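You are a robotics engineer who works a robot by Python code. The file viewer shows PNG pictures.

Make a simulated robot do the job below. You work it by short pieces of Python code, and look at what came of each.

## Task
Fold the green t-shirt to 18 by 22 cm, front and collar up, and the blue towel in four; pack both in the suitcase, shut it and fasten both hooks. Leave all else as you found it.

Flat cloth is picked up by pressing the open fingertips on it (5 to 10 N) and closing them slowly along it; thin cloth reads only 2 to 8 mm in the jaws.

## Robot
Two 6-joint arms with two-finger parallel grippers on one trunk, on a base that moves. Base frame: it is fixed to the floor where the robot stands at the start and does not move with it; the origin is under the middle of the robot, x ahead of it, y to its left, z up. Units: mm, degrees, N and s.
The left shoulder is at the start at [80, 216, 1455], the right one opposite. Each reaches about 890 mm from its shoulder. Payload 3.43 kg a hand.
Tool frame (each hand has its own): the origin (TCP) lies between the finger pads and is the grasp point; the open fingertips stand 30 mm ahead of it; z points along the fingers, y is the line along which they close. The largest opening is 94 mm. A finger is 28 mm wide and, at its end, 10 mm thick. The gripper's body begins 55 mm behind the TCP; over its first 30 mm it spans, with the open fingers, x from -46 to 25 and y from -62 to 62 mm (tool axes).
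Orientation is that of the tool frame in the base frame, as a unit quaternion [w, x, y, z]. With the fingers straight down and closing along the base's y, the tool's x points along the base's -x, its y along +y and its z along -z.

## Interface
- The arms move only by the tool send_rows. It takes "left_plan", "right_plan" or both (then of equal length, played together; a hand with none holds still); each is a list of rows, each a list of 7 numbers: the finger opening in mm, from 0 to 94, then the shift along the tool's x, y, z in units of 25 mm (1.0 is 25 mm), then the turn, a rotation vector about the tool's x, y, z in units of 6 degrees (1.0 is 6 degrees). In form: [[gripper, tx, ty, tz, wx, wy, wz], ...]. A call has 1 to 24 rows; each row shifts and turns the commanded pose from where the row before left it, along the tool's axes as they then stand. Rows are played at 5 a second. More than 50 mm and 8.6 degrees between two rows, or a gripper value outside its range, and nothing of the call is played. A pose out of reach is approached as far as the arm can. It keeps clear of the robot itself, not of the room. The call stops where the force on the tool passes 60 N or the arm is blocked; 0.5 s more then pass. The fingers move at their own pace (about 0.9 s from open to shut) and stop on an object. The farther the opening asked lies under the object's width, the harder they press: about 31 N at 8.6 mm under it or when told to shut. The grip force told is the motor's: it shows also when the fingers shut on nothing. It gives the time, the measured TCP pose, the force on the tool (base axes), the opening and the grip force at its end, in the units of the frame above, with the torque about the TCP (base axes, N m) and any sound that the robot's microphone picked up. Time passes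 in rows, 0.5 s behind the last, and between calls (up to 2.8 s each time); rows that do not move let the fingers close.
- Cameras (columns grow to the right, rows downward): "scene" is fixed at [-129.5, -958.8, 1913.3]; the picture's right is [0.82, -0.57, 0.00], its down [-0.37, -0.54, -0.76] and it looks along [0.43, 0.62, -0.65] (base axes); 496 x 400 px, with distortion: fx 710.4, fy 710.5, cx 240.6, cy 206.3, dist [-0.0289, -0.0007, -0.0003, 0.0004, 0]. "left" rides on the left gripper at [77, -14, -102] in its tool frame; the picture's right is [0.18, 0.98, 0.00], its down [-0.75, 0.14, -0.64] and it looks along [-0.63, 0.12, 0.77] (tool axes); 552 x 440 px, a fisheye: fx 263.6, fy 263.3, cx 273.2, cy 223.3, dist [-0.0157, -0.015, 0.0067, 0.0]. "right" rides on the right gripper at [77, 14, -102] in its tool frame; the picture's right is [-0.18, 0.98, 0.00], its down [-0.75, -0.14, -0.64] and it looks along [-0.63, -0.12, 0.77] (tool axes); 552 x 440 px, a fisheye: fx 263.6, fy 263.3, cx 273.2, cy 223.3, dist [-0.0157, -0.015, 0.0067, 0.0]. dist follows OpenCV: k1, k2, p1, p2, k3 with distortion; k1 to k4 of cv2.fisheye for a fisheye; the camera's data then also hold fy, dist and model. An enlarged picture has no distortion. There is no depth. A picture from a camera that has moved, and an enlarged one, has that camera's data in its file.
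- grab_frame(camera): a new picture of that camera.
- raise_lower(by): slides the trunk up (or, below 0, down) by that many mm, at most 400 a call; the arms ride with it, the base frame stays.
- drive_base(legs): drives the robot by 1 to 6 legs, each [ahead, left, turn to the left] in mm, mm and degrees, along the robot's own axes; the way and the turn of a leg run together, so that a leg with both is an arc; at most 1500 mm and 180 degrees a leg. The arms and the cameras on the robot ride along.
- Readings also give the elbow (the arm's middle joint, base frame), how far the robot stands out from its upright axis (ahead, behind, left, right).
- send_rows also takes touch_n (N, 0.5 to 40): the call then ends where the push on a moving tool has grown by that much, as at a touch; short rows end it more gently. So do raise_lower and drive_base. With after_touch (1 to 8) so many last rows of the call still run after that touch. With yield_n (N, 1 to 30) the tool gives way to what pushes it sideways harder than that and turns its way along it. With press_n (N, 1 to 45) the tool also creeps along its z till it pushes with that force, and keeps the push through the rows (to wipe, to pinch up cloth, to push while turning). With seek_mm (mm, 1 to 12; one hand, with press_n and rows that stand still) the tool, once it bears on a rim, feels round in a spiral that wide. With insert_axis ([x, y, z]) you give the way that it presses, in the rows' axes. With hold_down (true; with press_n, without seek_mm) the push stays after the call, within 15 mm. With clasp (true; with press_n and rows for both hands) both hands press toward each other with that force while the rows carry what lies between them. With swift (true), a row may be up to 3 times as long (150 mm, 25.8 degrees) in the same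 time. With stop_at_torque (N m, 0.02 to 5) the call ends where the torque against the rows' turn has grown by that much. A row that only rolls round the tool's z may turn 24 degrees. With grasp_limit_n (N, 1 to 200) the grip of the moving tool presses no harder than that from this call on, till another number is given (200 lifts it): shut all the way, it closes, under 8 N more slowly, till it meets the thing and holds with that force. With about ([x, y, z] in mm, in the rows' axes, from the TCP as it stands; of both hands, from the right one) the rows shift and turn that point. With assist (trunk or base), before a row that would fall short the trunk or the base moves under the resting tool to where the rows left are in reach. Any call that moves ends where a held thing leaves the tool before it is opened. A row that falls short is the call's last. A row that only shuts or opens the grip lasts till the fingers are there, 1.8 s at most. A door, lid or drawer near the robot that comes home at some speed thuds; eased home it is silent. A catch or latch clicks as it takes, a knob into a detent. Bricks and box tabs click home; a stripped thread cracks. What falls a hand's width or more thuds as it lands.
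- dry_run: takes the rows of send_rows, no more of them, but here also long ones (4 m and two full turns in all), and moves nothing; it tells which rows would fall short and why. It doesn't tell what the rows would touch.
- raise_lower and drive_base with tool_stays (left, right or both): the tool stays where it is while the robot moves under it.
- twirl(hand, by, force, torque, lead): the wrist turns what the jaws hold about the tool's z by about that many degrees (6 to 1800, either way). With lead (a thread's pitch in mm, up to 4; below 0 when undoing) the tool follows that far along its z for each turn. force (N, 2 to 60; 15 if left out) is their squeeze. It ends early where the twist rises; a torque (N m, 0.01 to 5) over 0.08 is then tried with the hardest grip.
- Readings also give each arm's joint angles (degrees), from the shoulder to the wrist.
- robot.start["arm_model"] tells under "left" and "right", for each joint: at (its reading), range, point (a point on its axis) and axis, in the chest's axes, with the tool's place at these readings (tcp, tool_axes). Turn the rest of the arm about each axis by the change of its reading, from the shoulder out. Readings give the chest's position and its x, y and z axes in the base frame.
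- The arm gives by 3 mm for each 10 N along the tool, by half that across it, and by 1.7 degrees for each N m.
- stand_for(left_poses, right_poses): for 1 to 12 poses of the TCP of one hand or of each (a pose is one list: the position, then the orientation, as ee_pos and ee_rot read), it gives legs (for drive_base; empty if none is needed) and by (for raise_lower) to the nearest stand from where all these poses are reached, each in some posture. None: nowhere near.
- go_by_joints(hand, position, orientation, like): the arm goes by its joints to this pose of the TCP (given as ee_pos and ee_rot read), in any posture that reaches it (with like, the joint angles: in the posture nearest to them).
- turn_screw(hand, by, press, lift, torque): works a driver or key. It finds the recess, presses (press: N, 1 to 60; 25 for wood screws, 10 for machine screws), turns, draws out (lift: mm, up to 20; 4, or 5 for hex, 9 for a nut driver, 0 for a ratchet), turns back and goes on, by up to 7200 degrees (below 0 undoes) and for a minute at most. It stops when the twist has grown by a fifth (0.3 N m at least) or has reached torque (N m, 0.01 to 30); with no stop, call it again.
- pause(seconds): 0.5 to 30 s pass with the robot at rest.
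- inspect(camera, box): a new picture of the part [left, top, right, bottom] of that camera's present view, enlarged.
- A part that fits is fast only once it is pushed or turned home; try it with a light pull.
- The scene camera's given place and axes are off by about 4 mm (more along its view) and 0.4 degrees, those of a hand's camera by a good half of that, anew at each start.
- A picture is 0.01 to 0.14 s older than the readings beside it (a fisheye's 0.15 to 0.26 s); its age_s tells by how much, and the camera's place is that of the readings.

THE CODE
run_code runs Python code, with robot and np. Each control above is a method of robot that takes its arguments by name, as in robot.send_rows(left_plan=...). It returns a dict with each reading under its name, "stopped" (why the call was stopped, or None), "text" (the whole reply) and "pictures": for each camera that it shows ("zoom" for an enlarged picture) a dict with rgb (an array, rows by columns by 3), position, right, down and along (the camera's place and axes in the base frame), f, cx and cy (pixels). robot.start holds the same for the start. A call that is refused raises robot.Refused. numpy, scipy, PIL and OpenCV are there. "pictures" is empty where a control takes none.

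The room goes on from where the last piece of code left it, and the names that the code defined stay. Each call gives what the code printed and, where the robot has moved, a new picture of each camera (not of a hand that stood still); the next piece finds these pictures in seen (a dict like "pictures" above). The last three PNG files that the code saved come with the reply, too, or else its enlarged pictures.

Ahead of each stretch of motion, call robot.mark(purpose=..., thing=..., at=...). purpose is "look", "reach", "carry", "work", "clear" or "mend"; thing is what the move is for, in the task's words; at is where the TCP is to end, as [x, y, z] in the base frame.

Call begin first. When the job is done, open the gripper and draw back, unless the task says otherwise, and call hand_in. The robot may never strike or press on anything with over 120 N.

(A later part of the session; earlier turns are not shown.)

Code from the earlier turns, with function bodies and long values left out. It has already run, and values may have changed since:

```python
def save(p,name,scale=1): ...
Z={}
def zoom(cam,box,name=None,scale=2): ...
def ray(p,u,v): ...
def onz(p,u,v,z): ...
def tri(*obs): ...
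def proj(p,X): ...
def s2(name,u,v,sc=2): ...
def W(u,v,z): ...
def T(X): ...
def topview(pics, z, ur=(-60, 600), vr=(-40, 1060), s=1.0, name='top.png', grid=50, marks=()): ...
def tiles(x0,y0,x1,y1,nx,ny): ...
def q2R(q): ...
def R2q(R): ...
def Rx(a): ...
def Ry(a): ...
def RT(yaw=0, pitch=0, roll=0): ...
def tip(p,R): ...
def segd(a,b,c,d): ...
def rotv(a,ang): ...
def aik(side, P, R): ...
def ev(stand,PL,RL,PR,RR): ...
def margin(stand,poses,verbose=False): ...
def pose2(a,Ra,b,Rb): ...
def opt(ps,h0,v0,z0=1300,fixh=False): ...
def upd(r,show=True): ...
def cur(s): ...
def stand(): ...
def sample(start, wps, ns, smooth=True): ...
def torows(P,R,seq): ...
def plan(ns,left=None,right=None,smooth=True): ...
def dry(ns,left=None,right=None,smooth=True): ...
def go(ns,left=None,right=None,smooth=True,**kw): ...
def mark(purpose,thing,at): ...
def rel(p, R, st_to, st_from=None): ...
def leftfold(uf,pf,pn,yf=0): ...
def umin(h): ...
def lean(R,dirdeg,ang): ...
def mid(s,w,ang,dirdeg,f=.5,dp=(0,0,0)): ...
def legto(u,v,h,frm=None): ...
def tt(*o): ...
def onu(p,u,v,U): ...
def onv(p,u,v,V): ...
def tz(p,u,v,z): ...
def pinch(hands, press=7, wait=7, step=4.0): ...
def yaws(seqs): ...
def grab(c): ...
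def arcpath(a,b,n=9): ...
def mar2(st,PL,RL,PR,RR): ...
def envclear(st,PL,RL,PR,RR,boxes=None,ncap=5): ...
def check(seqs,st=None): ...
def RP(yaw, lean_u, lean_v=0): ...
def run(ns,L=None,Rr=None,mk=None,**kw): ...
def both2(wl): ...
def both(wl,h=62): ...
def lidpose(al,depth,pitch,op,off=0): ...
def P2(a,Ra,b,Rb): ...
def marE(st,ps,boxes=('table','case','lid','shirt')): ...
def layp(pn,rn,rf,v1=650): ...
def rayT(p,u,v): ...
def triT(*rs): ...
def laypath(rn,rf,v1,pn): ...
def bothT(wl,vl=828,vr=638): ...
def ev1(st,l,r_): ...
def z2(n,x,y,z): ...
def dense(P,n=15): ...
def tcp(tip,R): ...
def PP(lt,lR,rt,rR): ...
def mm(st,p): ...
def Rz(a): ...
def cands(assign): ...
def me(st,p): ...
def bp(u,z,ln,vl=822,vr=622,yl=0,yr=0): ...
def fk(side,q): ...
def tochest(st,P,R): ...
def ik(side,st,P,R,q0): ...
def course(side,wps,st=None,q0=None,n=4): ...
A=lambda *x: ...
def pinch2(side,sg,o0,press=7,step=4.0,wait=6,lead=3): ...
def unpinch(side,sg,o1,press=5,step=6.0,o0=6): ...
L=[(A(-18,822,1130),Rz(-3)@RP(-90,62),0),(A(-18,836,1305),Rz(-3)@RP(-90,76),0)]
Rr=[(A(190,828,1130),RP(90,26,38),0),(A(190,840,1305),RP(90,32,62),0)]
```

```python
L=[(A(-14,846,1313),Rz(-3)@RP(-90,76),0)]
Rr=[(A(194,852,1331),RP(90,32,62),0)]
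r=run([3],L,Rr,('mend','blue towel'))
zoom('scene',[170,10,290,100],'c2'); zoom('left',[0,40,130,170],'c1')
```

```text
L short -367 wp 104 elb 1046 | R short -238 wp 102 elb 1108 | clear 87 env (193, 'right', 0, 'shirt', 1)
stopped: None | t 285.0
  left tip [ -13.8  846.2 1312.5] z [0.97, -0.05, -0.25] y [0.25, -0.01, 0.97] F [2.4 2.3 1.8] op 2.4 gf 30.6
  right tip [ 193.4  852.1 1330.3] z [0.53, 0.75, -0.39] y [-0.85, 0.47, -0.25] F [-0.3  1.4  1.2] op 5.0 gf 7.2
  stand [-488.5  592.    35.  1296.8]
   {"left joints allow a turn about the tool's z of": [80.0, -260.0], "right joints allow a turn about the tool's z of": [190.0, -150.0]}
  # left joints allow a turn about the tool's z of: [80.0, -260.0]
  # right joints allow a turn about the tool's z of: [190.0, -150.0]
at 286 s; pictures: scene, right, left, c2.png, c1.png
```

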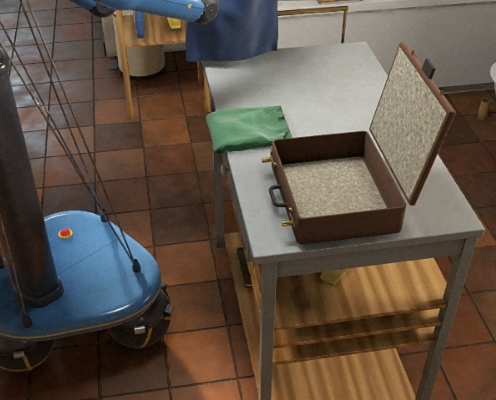

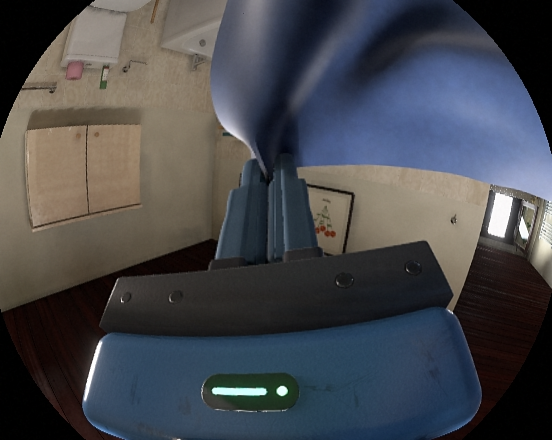

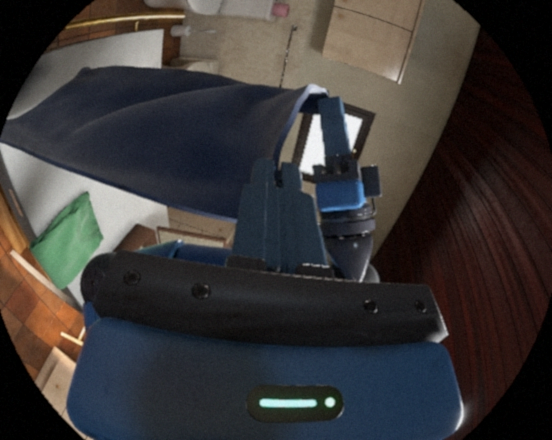

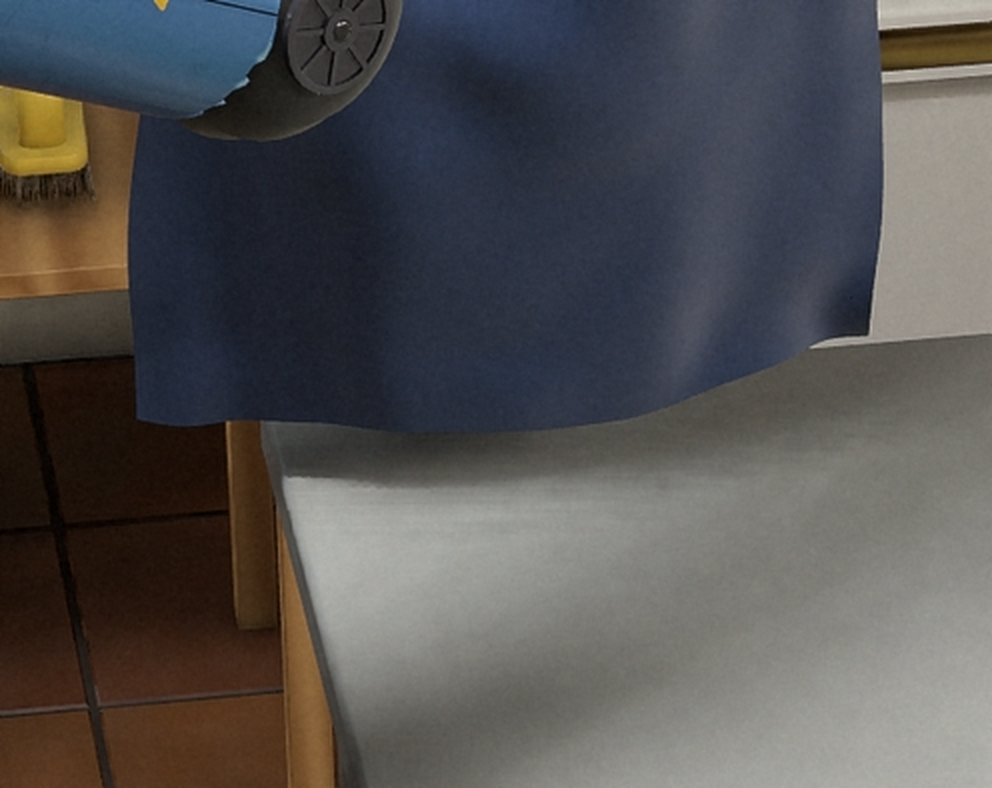

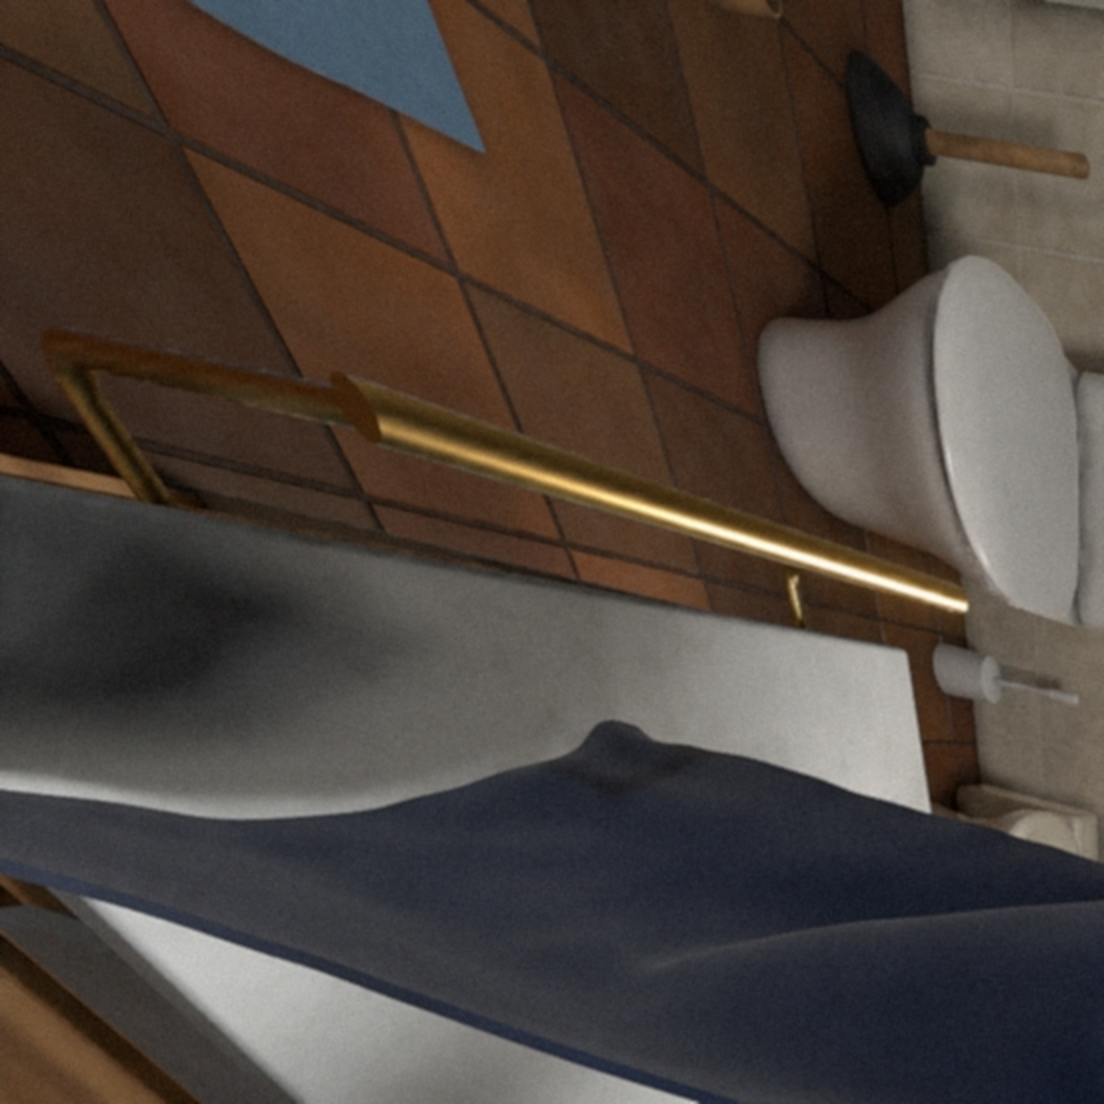

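```python
zoom('scene',[170,10,290,100],'c3')
print(tt(s2('c2',868,335),s2('c1',640,728)), tt(s2('c2',815,345),s2('c1',595,728)))
for v in (815,830,845):
    print(v,[np.round(onv(*s2('c2',x,y),v),0) for x,y in ((137,420),(280,422),(480,433),(680,405),(868,335))])
for z in (835,850): print([z2('c1',x,y,z) for x,y in ((0,790),(230,820),(400,803),(560,760))])
```

```text
(array([224.7, 853.1, 855.7]), [3.2, 3.2]) (array([203. , 852.2, 852.5]), [1.4, 1.4])
815 [array([-57., 815., 864.]), array([ -5., 815., 859.]), array([ 69., 815., 847.]), array([144., 815., 852.]), array([214., 815., 874.])]
830 [array([-55., 830., 856.]), array([ -3., 830., 850.]), array([ 71., 830., 839.]), array([147., 830., 844.]), array([217., 830., 866.])]
845 [array([-54., 845., 848.]), array([ -1., 845., 842.]), array([ 74., 845., 831.]), array([149., 845., 835.]), array([220., 845., 858.])]
[array([  2.8, 828.3, 835. ]), array([ 49.2, 815.6, 835. ]), array([107.5, 818.3, 835. ]), array([189.7, 834.4, 835. ])]
[array([ -1.6, 831.4, 850. ]), array([ 43.4, 819. , 850. ]), array([ 99.9, 821.6, 850. ]), array([179.7, 837.3, 850. ])]
at 288 s; pictures: c3.png
```

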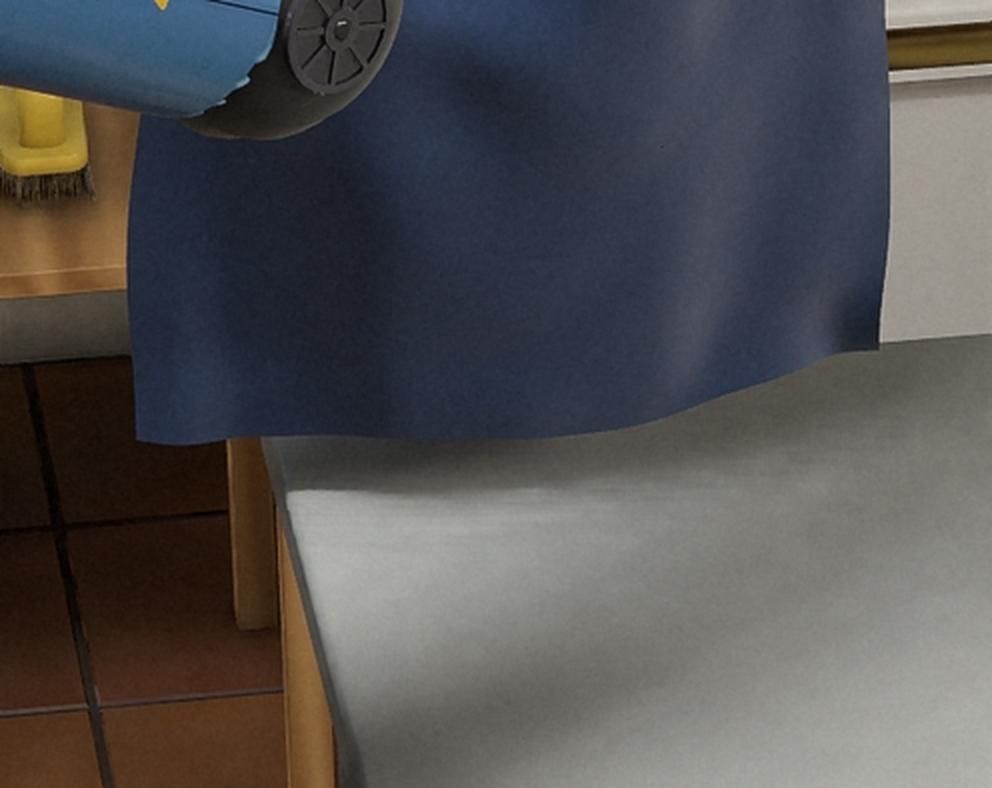

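```python
def two(v,z,yw,ln,lu,lv,u=-2,dv=6,dz=16): return (A(u,v,z),Rz(yw)@RP(-90,ln),0),(A(u+207,v+dv,z+dz),RP(90,lu,lv),0)
ws=[two(868,1292,-3,76,32,62),two(836,1262,-3,74,32,60),two(790,1218,-6,70,32,56),two(735,1164,-12,66,32,52)]
L=[w[0] for w in ws]; Rr=[w[1] for w in ws]
for l,r_ in ws+[two(620,1050,-32,66,34,40)]: print(ev1(stand(),l,r_), round(me(stand(),PP(l[0],l[1],r_[0],r_[1]))))
r=run([2,2,3,3],L,Rr,('mend','blue towel'))
zoom('left',[0,0,260,260],'c1'); zoom('scene',[170,0,330,130],'tw2')
topview([Z['c1']],823,ur=(-100,320),vr=(540,920),s=2.0,name='/tmp/tvl.png',grid=25)
```

```text
L short -356 wp 98 yaw -23 elb 1037 R short -224 wp 97 yaw -3 elb 1111 clr 88 38
L short -362 wp 97 yaw -29 elb 1019 R short -243 wp 98 yaw -6 elb 1088 clr 88 32
L short -359 wp 96 yaw -35 elb 1000 R short -265 wp 101 yaw -11 elb 1058 clr 88 35
L short -345 wp 92 yaw -41 elb 980 R short -285 wp 102 yaw -17 elb 1024 clr 88 45
L short -283 wp 70 yaw -48 elb 952 R short -300 wp 101 yaw -29 elb 973 clr 72 50
L short -345 wp 101 elb 980 | R short -224 wp 102 elb 1024 | clear 88 env (108, 'right', 0, 'shirt', 10)
stopped: None | t 293.6
  left tip [  -2.1  733.8 1164.7] z [0.89, -0.19, -0.41] y [0.4, -0.09, 0.91] F [3.2 6.4 2.6] op 2.4 gf 31.4
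  right tip [ 204.2  739.6 1180.5] z [0.53, 0.66, -0.52] y [-0.85, 0.42, -0.33] F [0.2 2.4 2.8] op 5.0 gf 7.4
  stand [-488.4  591.9   35.  1297. ]
   {"left joints allow a turn about the tool's z of": [80.0, -260.0], "right joints allow a turn about the tool's z of": [200.0, -130.0]}
  # left joints allow a turn about the tool's z of: [80.0, -260.0]
  # right joints allow a turn about the tool's z of: [200.0, -130.0]
at 294 s; pictures: scene, right, left, c1.png, tw2.png, tvl.png
```

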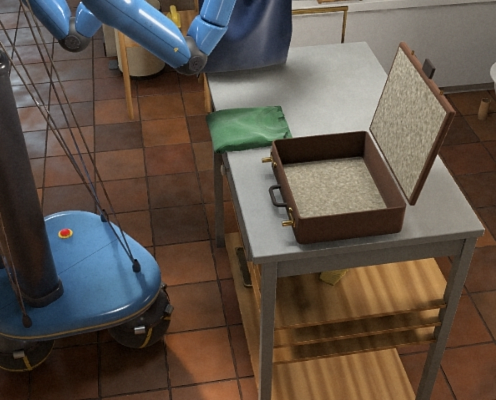

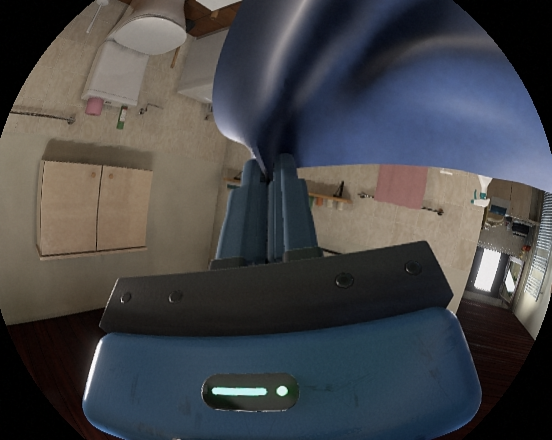

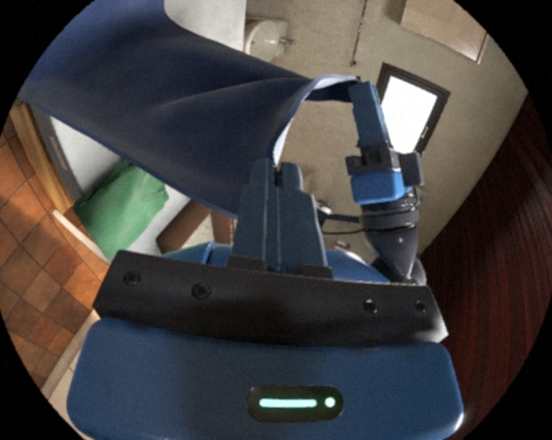

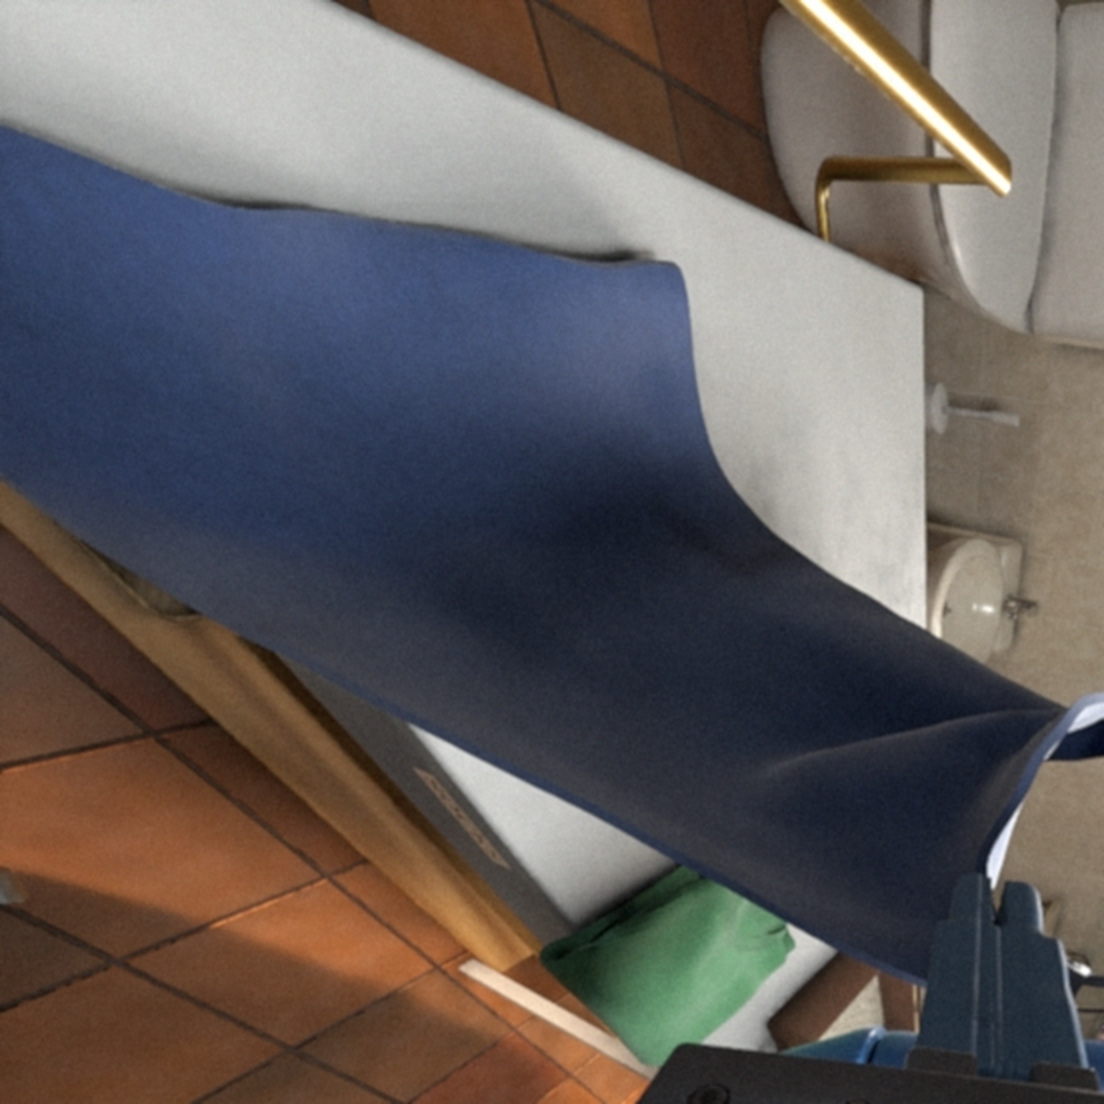

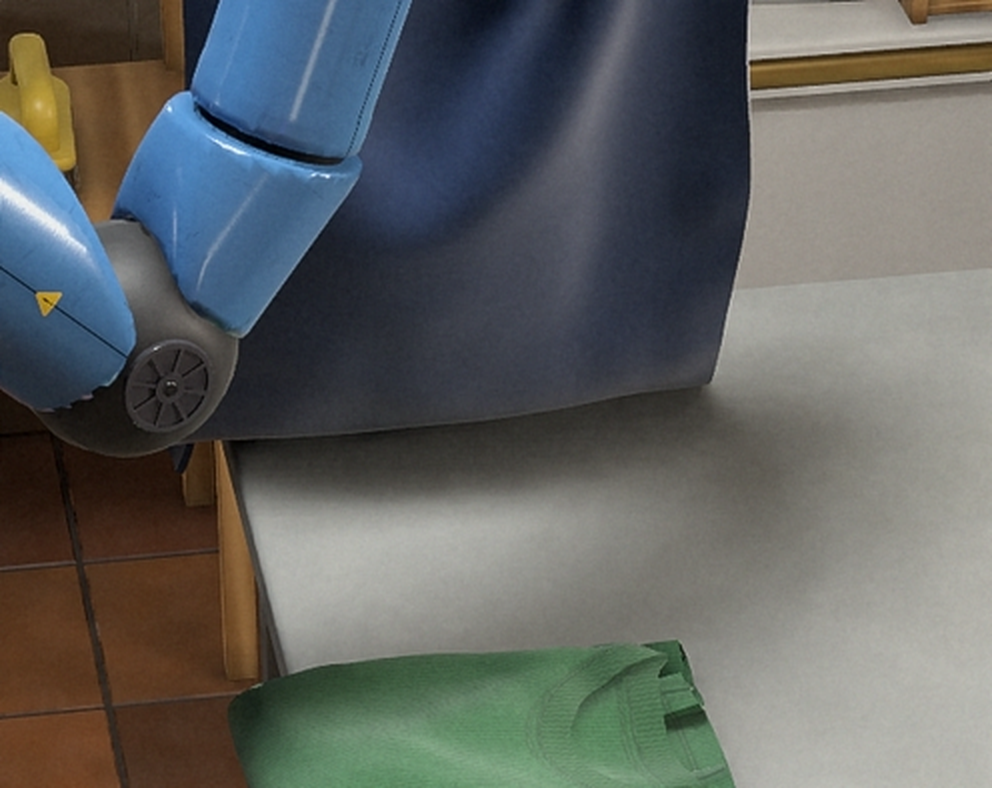

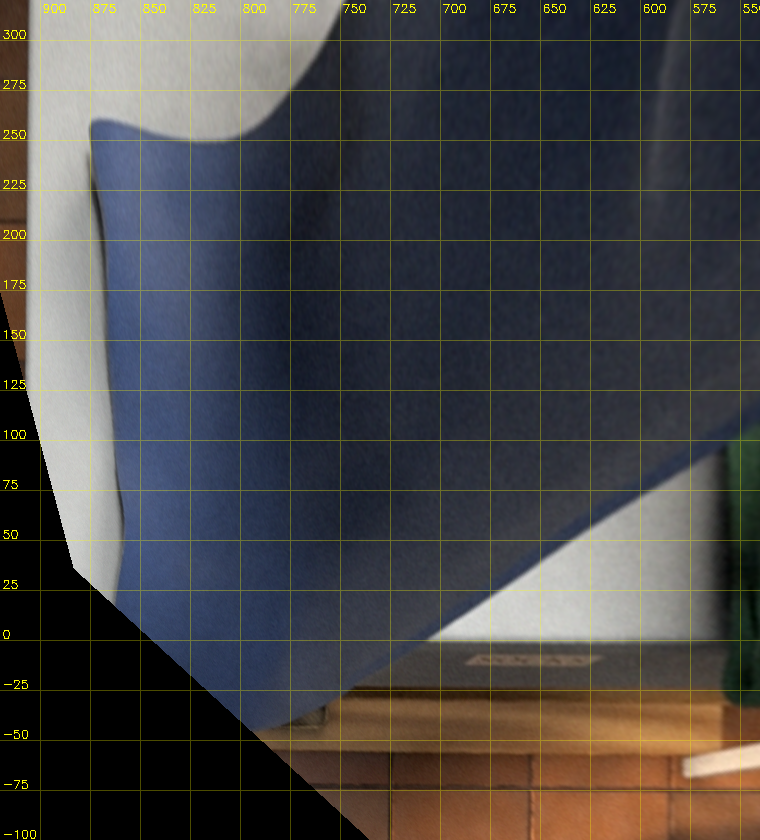

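```python
ws=[two(680,1105,-22,66,33,46),two(634,1052,-30,66,33,40,dv=8,dz=14),two(672,1010,-25,64,26,34,u=-4,dv=10,dz=10),two(730,958,-10,58,17,24,u=-7,dv=12,dz=6)]
L=[w[0] for w in ws]; Rr=[w[1] for w in ws]
for l,r_ in ws: print(ev1(stand(),l,r_), round(me(stand(),PP(l[0],l[1],r_[0],r_[1]))))
r=run([3,3,3,3],L,Rr,('mend','blue towel'))
zoom('left',[0,0,300,260],'c1'); zoom('scene',[170,0,330,130],'tw2')
topview([Z['c1']],823,ur=(-100,320),vr=(540,920),s=2.0,name='/tmp/tvl.png',grid=25)
```

```text
L short -321 wp 80 yaw -44 elb 960 R short -297 wp 102 yaw -23 elb 995 clr 87 45
L short -289 wp 71 yaw -46 elb 951 R short -295 wp 101 yaw -27 elb 975 clr 75 50
L short -284 wp 67 yaw -44 elb 943 R short -259 wp 102 yaw -21 elb 979 clr 87 45
L short -276 wp 65 yaw -43 elb 938 R short -196 wp 103 yaw -11 elb 994 clr 84 38
L short -276 wp 88 elb 938 | R short -196 wp 103 elb 975 | clear 75 env (88, 'right', 0, 'shirt', 4)
stopped: None | t 298.1
  left tip [ -7.3 730.5 958.5] z [0.84, -0.15, -0.53] y [0.52, -0.09, 0.85] F [2.5 2.5 0.8] op 2.4 gf 30.6
  right tip [199.5 741.7 963.9] z [0.29, 0.39, -0.87] y [-0.96, 0.11, -0.27] F [-0.6  0.9 -0.3] op 5.0 gf 6.7
  stand [-488.5  592.    35.  1296.9]
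   {"left joints allow a turn about the tool's z of": [80.0, -260.0], "right joints allow a turn about the tool's z of": [220.0, -110.0]}
  # left joints allow a turn about the tool's z of: [80.0, -260.0]
  # right joints allow a turn about the tool's z of: [220.0, -110.0]
at 299 s; pictures: scene, right, left, c1.png, tw2.png, tvl.png
```

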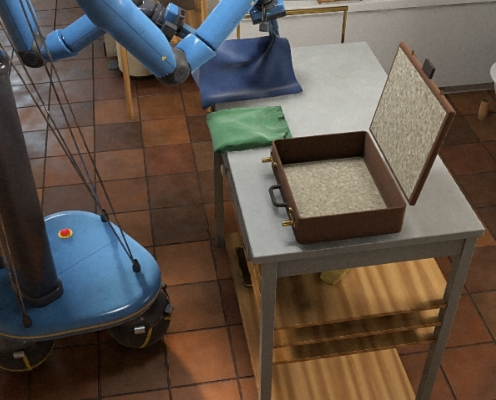

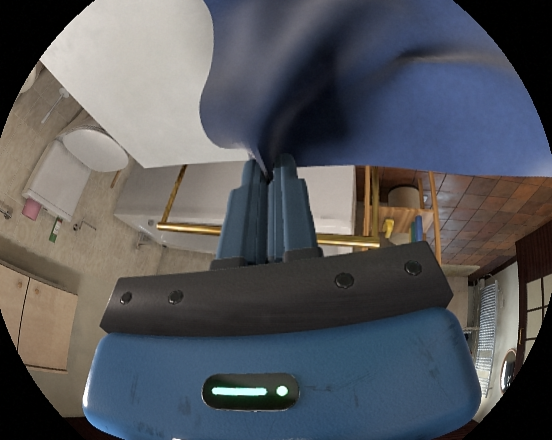

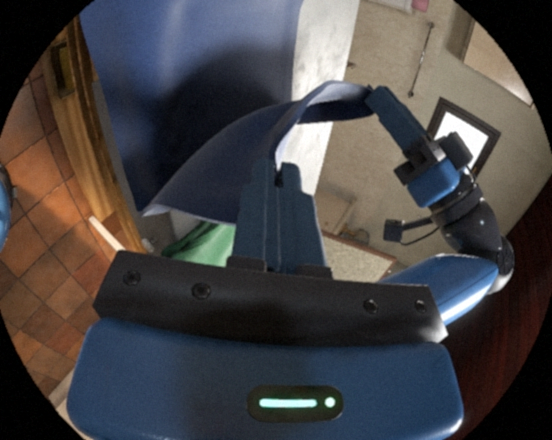

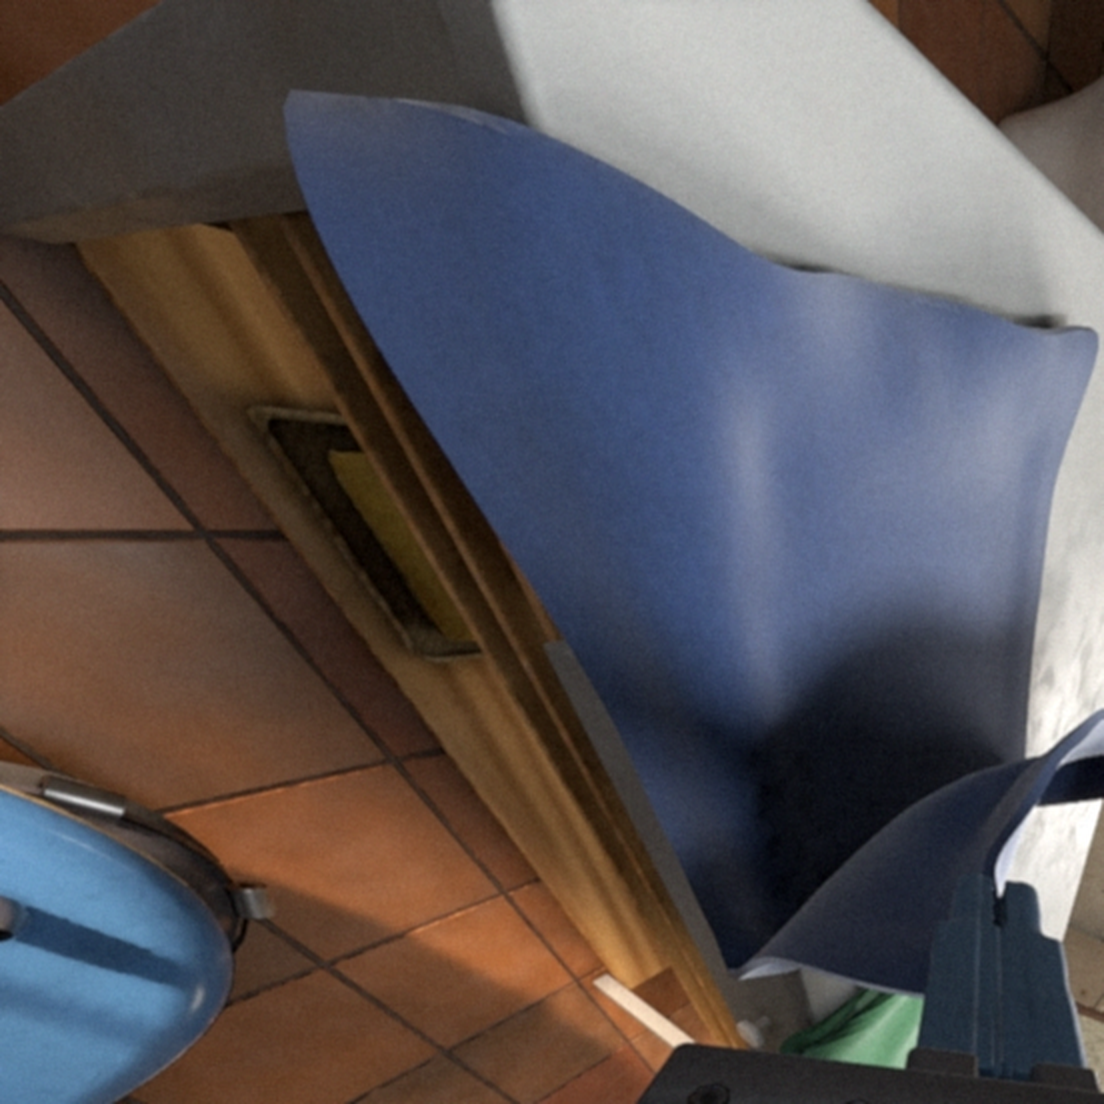

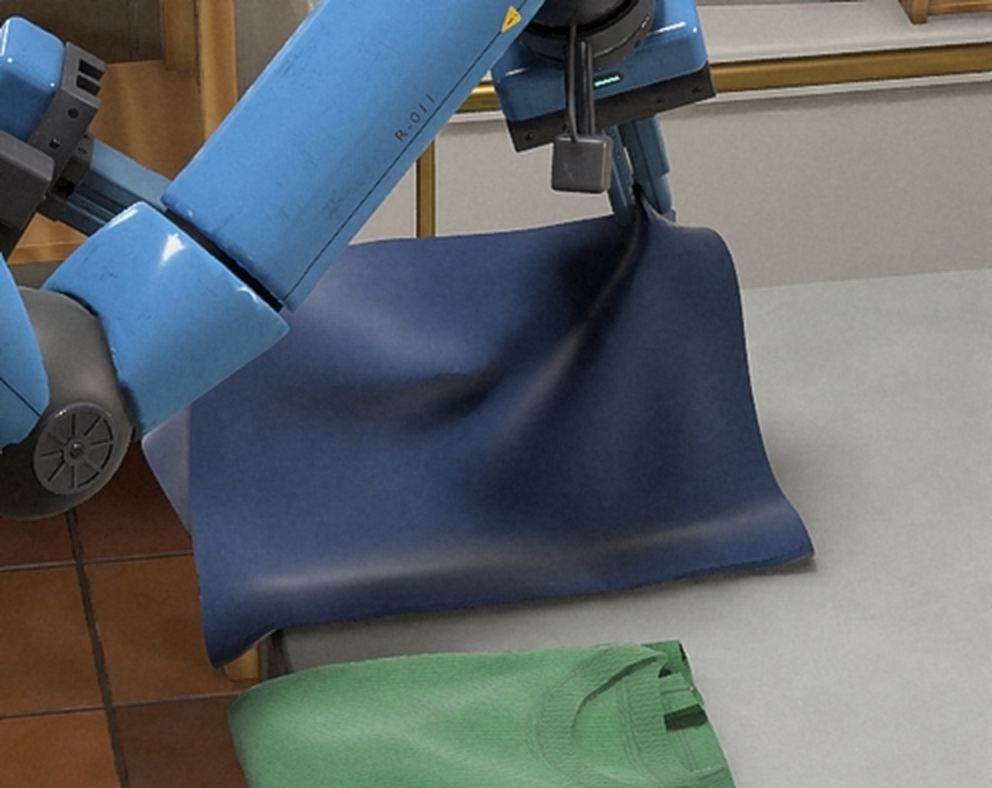

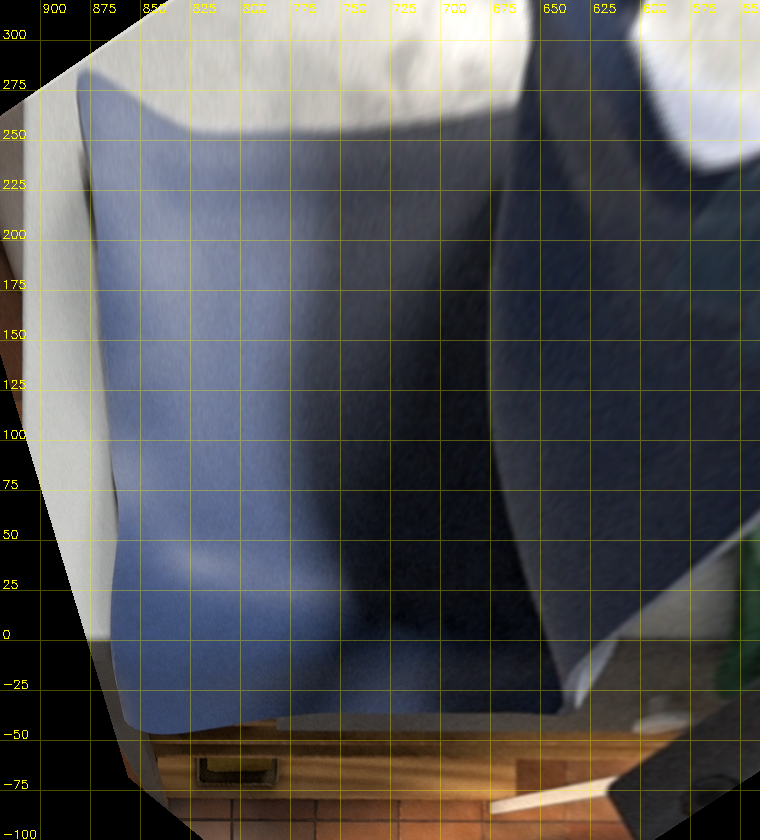

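```python
for x,y in [(280,630),(400,606),(520,597),(650,580),(812,556)]: print(z2('tw2',x,y,824),z2('tw2',x,y,828))
print('near crease',tt(s2('tw2',215,665),s2('c1',735,978)))
zoom('left',[240,0,340,80],'c2'); zoom('right',[120,0,330,200],'c3')
```

```text
[ -1.7 613.2 824. ] [ -2.5 606.9 828. ]
[ 57.  624.4 824. ] [ 56.  618.1 828. ]
[114.3 622.8 824. ] [113.1 616.5 828. ]
[178.  627.4 824. ] [176.6 621.1 828. ]
[259.  635.6 824. ] [257.3 629.3 828. ]
near crease (array([-30.9, 617. , 806.2]), [1.7, 1.7])
at 299 s; pictures: c2.png, c3.png
```

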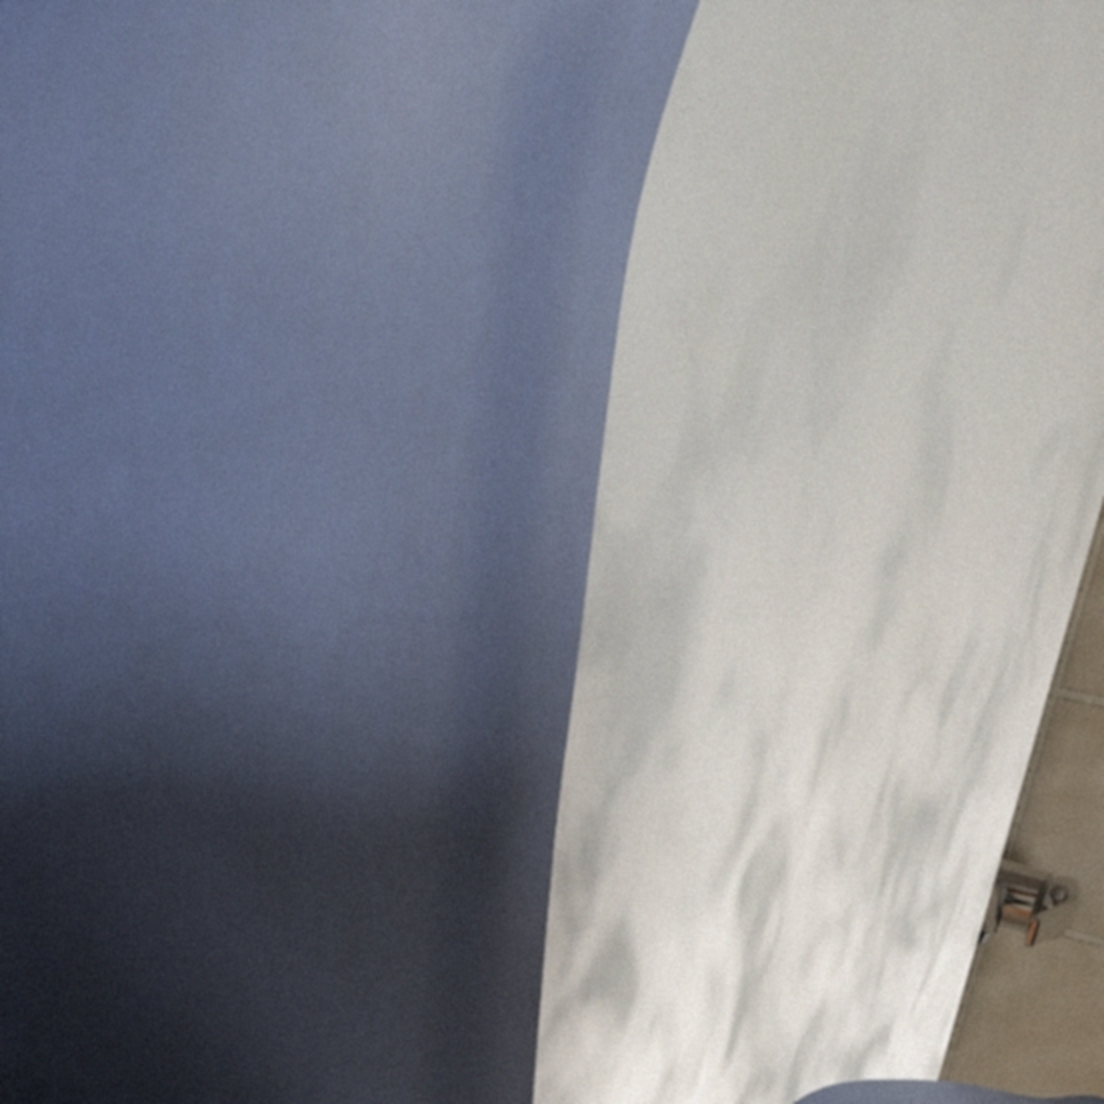

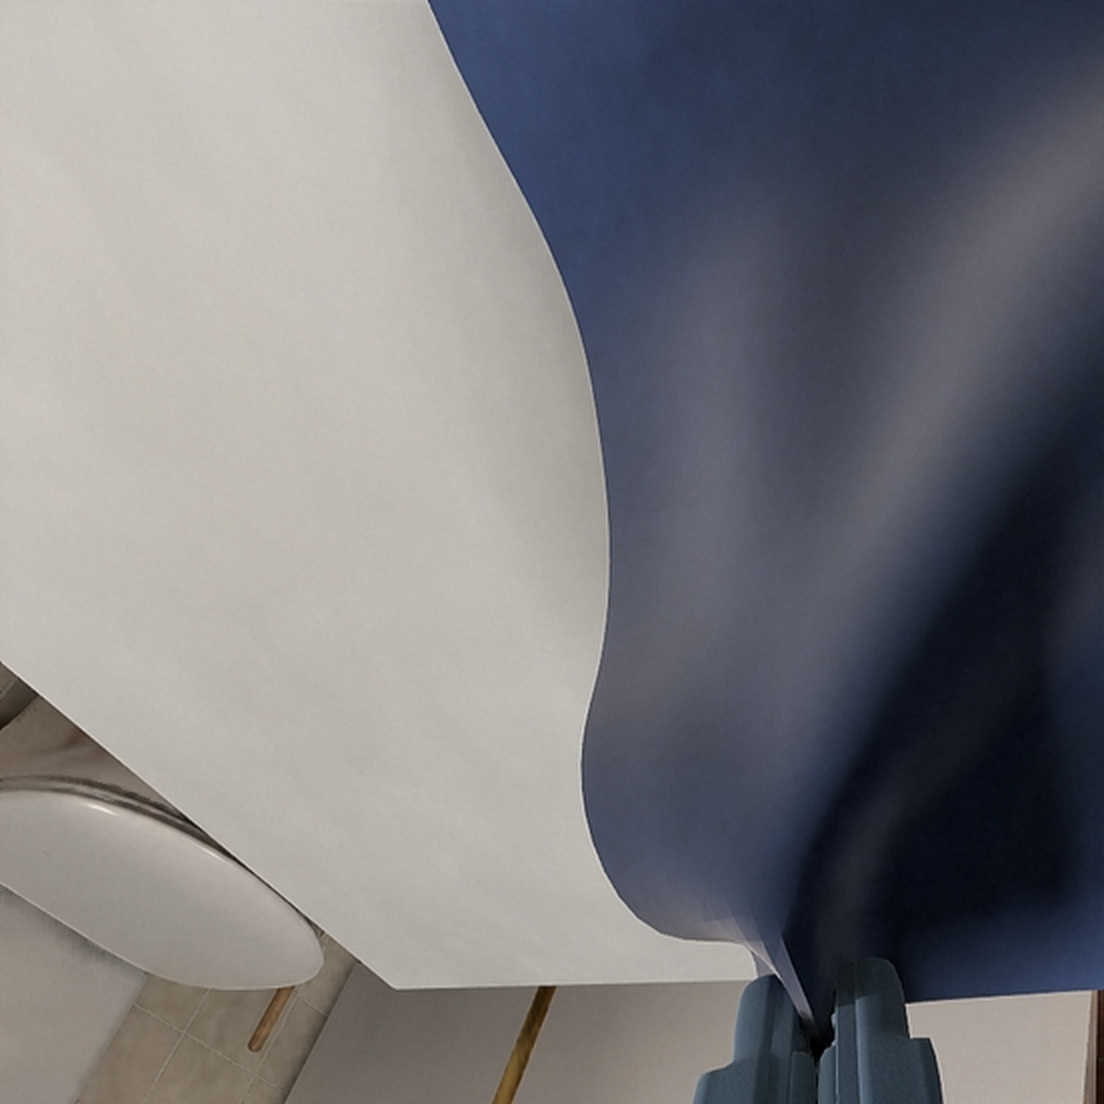

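```python
L=[(A(-9,785,908),Rz(-4)@RP(-90,64),0),(A(-12,830,862),RP(-90,70),0),(A(-13,851,834),RP(-90,74),0)]
Rr=[(A(198,800,912),RP(90,9,19),0),(A(197,850,864),RP(90,2,14),0),(A(197,872,832),RP(90,0,12),0)]
r=run([3,2,2],L,Rr,('mend','blue towel','right'))
if r is not None and not r['stopped']:
    r=unpinch('right',+1,48,press=4)
zoom('scene',[180,30,330,130],'tw2');zoom('left',[190,20,370,200],'twl');zoom('right',[150,40,390,240],'twr')
```

```text
L short -179 wp 60 elb 933 | R short -26 wp 103 elb 1000 | clear 90 env (29, 'right', 2, 'rail', 7)
stopped: None | t 300.8
  left tip [-13.6 851.  833.3] z [0.96, 0.0, -0.27] y [0.27, -0.0, 0.96] F [4.  3.4 3.1] op 2.4 gf 31.4
  right tip [197.5 872.5 833.8] z [-0.0, 0.21, -0.98] y [-1.0, 0.01, 0.0] F [-0.1  2.4  4.4] op 5.0 gf 7.0
  stand [-488.5  592.    35.  1296.9]
   {"left joints allow a turn about the tool's z of": [60.0, -280.0], "right joints allow a turn about the tool's z of": [220.0, -110.0]}
  # left joints allow a turn about the tool's z of: [60.0, -280.0]
  # right joints allow a turn about the tool's z of: [220.0, -110.0]
stopped: None | t 302.7
  left tip [-13.2 851.2 833.3] z [0.96, 0.0, -0.28] y [0.28, -0.0, 0.96] F [4.1 3.3 3.2] op 2.4 gf 31.4
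  right tip [218.3 871.8 834.2] z [-0.0, 0.21, -0.98] y [-1.0, 0.0, 0.0] F [0.4 2.7 4. ] op 48.0 gf 1.0
  stand [-488.5  592.    35.  1296.9]
   {'left_mean force': [5.08, 1.4, 3.16], 'right_mean force': [1.46, 2.31, 3.91], "right joints allow a turn about the tool's z of": [220.0, -110.0]}
  # left_mean force: [5.08, 1.4, 3.16]
  # right_mean force: [1.46, 2.31, 3.91]
  # right joints allow a turn about the tool's z of: [220.0, -110.0]
at 303 s; pictures: scene, right, left, tw2.png, twl.png, twr.png
```

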